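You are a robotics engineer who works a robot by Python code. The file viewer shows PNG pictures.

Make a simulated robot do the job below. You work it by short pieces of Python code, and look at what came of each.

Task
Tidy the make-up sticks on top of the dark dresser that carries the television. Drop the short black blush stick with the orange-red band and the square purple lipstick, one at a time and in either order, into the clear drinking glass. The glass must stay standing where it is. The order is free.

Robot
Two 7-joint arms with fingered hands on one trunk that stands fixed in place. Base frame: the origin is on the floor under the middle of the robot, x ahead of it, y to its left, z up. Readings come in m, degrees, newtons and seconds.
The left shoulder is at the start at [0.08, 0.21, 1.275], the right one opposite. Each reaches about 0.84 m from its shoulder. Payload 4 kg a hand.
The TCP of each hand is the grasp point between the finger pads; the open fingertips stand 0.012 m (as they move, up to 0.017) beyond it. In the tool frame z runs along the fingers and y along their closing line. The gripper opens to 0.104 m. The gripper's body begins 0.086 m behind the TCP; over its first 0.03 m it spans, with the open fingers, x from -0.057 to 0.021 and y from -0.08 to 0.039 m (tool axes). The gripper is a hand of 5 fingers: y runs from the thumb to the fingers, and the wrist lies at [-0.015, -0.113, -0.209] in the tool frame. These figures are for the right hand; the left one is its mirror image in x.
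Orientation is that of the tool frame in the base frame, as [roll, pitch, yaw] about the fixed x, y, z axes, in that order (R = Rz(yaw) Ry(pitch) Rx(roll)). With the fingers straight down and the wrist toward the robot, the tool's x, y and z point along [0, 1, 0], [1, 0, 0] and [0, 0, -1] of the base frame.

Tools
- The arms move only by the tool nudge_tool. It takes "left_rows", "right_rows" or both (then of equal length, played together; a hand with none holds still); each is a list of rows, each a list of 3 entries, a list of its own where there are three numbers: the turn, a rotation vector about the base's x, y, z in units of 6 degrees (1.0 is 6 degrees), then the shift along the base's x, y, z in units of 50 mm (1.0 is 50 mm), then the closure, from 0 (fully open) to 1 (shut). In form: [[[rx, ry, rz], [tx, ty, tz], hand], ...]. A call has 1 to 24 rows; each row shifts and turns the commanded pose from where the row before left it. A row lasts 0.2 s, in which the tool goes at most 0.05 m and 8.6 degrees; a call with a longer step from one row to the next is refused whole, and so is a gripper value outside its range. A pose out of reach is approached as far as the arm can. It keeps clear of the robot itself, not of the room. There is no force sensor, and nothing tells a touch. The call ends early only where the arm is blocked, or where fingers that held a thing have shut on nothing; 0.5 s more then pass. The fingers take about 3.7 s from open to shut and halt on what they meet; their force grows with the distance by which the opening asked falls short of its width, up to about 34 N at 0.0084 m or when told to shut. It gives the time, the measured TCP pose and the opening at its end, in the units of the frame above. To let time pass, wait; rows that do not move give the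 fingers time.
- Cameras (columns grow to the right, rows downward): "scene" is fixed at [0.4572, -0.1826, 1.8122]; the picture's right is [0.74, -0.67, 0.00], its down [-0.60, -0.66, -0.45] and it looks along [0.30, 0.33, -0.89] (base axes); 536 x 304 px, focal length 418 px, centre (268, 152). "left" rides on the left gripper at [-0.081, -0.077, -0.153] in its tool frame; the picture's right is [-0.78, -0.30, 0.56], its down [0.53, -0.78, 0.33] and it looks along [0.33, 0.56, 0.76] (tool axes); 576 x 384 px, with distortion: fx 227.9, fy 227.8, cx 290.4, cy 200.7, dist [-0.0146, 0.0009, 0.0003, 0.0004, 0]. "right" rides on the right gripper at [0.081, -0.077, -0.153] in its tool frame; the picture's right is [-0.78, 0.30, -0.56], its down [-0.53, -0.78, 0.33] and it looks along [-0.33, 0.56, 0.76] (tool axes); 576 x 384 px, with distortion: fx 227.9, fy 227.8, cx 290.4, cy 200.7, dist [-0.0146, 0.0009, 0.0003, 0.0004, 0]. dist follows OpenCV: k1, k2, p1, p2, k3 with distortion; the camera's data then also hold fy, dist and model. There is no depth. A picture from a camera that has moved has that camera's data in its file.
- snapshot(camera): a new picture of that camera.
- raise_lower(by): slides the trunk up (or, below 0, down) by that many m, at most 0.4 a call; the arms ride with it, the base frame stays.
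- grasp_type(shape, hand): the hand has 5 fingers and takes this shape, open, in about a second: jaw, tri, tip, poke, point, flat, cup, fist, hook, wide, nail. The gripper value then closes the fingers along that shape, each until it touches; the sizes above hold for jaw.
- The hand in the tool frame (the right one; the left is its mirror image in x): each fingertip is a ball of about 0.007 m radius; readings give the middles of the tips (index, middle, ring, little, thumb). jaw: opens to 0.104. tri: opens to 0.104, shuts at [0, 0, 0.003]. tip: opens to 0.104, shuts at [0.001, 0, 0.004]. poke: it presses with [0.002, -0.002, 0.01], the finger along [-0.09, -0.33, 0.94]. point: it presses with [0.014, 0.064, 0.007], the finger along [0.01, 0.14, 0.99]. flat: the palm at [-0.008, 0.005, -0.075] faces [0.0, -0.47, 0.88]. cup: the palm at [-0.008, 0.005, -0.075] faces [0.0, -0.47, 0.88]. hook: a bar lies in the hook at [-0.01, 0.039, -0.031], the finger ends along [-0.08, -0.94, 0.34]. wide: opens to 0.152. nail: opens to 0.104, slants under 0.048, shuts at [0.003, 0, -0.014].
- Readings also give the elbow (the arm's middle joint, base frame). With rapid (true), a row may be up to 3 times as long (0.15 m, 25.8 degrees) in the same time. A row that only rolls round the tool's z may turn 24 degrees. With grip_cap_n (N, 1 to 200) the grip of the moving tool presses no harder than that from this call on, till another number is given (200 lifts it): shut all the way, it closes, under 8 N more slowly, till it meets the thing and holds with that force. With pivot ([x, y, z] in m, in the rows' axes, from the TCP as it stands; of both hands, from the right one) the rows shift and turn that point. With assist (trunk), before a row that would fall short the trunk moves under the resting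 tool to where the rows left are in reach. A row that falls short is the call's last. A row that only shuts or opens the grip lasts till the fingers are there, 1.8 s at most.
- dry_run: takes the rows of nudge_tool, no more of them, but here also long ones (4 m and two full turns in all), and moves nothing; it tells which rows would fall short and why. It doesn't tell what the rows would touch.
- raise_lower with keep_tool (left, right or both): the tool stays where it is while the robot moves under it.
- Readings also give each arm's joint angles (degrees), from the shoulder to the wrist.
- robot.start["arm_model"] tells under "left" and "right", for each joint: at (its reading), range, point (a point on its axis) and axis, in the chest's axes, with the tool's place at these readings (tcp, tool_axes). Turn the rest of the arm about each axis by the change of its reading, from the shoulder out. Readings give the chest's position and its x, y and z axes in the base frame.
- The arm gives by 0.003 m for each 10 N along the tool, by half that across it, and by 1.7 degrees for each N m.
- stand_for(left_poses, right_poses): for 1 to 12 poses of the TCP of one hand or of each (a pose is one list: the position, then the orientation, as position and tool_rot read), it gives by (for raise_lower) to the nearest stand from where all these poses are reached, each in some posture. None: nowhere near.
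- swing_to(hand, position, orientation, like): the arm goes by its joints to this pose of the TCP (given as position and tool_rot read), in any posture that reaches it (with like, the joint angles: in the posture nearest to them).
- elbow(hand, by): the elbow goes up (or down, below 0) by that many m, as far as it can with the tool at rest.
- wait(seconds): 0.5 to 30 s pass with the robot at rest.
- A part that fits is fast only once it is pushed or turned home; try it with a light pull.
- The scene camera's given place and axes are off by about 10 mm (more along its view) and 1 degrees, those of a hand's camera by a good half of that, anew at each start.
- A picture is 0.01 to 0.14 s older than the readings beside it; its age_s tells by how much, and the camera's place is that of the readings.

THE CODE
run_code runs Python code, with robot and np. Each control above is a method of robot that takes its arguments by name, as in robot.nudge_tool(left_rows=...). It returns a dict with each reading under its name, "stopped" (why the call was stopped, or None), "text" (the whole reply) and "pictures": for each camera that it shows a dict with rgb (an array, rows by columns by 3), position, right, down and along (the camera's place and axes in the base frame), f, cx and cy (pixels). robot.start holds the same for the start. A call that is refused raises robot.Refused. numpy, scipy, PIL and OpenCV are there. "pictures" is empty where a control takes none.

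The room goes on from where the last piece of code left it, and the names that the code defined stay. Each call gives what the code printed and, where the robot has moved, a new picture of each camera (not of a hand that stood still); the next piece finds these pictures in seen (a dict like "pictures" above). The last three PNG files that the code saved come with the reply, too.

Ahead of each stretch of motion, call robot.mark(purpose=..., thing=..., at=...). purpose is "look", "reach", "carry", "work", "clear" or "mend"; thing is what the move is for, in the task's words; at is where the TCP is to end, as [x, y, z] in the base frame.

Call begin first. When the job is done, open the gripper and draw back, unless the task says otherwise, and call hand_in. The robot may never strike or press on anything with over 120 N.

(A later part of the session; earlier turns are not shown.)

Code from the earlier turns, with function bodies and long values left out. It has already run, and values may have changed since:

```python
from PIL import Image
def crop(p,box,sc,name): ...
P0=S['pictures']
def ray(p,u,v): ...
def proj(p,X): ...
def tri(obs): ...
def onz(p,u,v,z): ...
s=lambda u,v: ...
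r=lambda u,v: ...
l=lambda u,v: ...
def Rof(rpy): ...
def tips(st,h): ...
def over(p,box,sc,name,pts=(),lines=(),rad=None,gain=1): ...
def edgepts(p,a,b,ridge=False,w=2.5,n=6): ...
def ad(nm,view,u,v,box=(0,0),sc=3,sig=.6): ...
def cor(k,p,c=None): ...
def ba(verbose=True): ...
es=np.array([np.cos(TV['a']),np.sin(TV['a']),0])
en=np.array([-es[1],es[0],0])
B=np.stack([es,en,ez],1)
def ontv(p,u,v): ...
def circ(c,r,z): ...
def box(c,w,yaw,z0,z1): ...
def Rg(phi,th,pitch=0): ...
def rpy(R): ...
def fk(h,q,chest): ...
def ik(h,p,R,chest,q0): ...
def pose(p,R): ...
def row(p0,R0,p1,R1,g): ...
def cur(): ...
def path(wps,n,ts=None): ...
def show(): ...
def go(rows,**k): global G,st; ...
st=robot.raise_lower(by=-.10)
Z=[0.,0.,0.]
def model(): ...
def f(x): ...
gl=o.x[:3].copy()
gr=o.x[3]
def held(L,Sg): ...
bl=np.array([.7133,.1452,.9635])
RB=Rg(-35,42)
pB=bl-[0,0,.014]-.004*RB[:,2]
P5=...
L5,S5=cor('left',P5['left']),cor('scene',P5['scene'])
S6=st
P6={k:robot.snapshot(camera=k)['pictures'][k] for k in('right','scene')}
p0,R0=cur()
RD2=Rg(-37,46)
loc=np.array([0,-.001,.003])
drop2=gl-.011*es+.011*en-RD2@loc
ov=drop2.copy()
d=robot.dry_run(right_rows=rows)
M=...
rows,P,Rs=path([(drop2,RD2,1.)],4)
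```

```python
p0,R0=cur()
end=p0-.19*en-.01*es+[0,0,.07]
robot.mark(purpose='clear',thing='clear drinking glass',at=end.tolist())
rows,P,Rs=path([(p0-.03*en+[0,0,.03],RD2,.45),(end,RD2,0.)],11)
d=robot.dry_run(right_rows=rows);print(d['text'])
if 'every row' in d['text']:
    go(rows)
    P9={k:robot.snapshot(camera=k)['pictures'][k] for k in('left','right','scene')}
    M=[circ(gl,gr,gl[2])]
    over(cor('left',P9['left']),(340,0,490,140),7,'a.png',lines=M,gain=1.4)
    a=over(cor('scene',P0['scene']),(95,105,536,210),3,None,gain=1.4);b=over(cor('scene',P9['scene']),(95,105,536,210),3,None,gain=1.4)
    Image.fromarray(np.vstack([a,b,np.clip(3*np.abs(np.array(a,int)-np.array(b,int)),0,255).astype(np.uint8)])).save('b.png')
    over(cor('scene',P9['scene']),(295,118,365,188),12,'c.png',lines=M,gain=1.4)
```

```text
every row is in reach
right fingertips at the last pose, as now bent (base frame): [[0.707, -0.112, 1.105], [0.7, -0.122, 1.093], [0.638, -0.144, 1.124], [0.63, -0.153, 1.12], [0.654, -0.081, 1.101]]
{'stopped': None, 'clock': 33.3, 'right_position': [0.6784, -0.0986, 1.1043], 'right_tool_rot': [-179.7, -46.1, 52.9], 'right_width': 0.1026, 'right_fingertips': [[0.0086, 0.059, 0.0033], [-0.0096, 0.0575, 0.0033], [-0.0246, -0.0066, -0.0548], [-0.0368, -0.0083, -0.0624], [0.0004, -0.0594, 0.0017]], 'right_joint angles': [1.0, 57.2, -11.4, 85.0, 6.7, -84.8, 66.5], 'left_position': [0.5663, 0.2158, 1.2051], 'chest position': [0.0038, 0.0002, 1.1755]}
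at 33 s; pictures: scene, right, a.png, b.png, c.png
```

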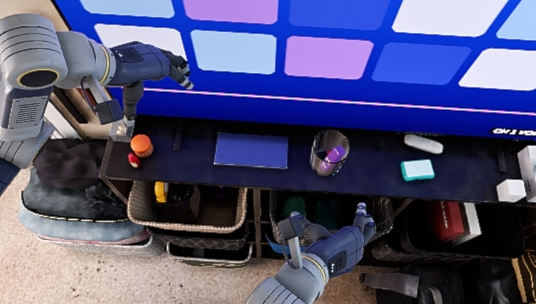

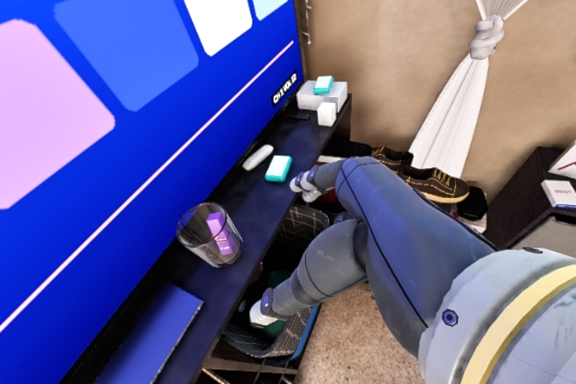

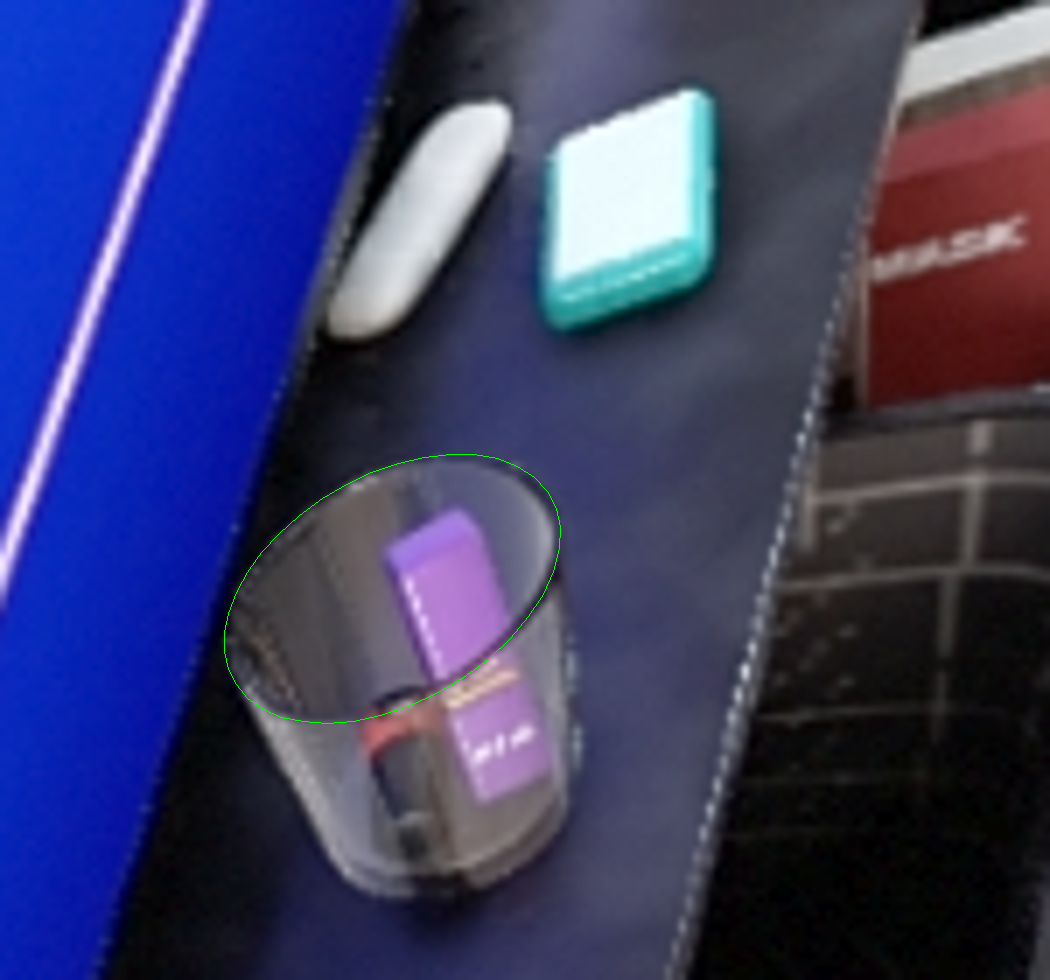

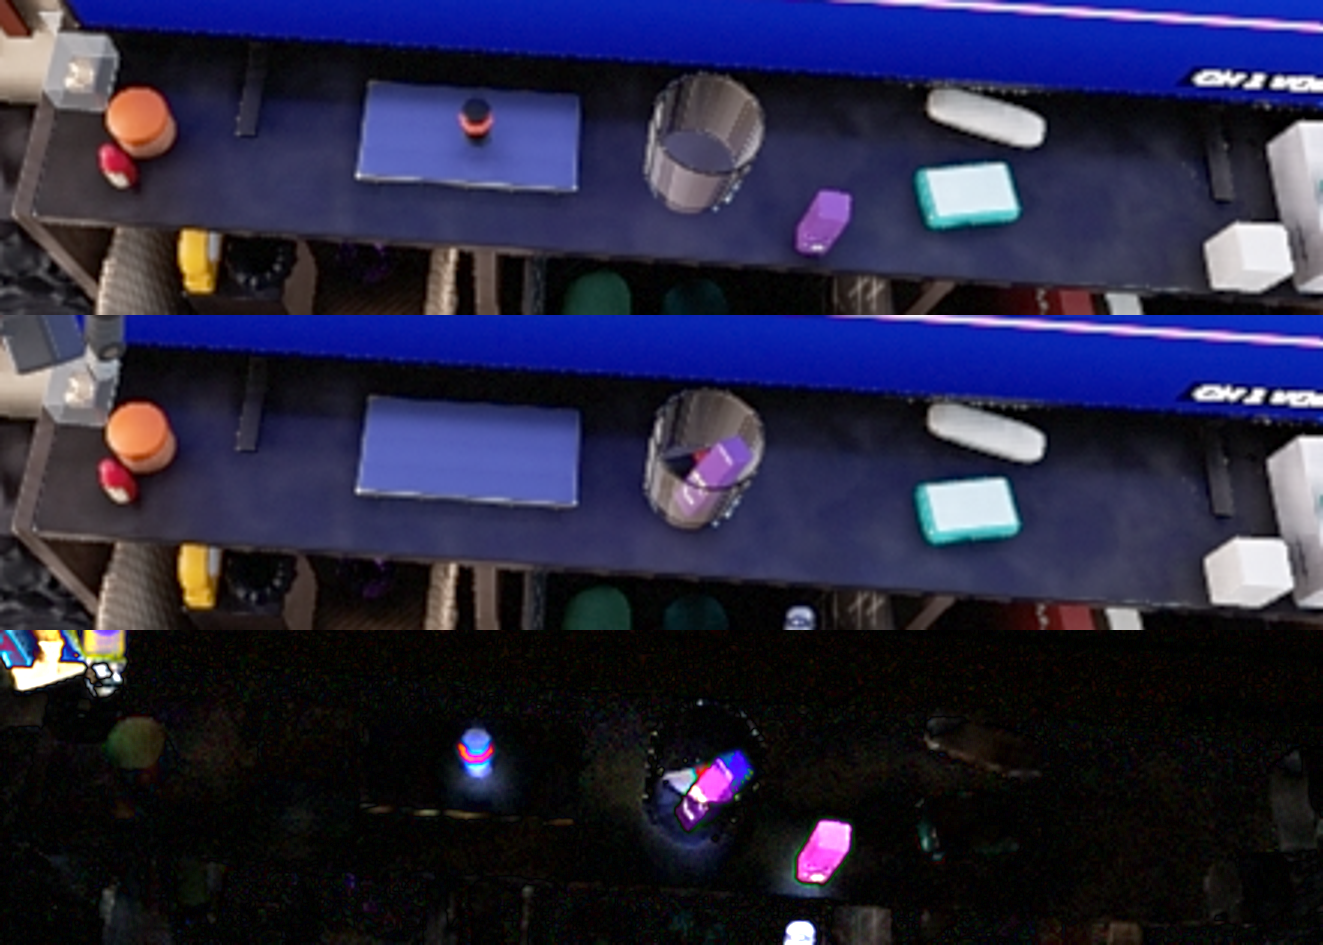

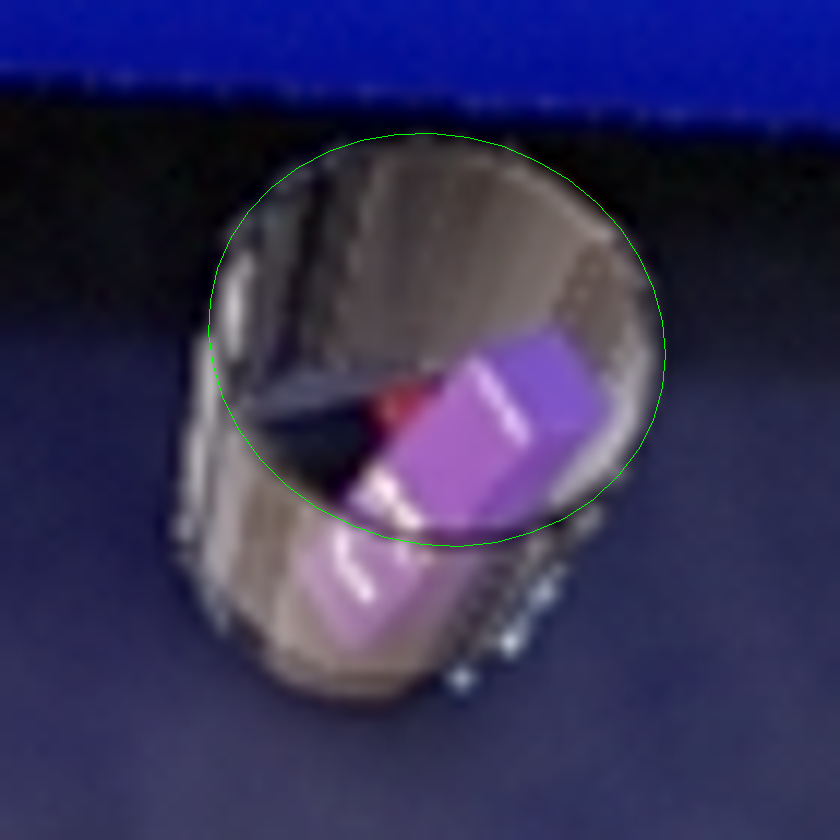

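Request:
hand_in()

```text
Handed in.
```

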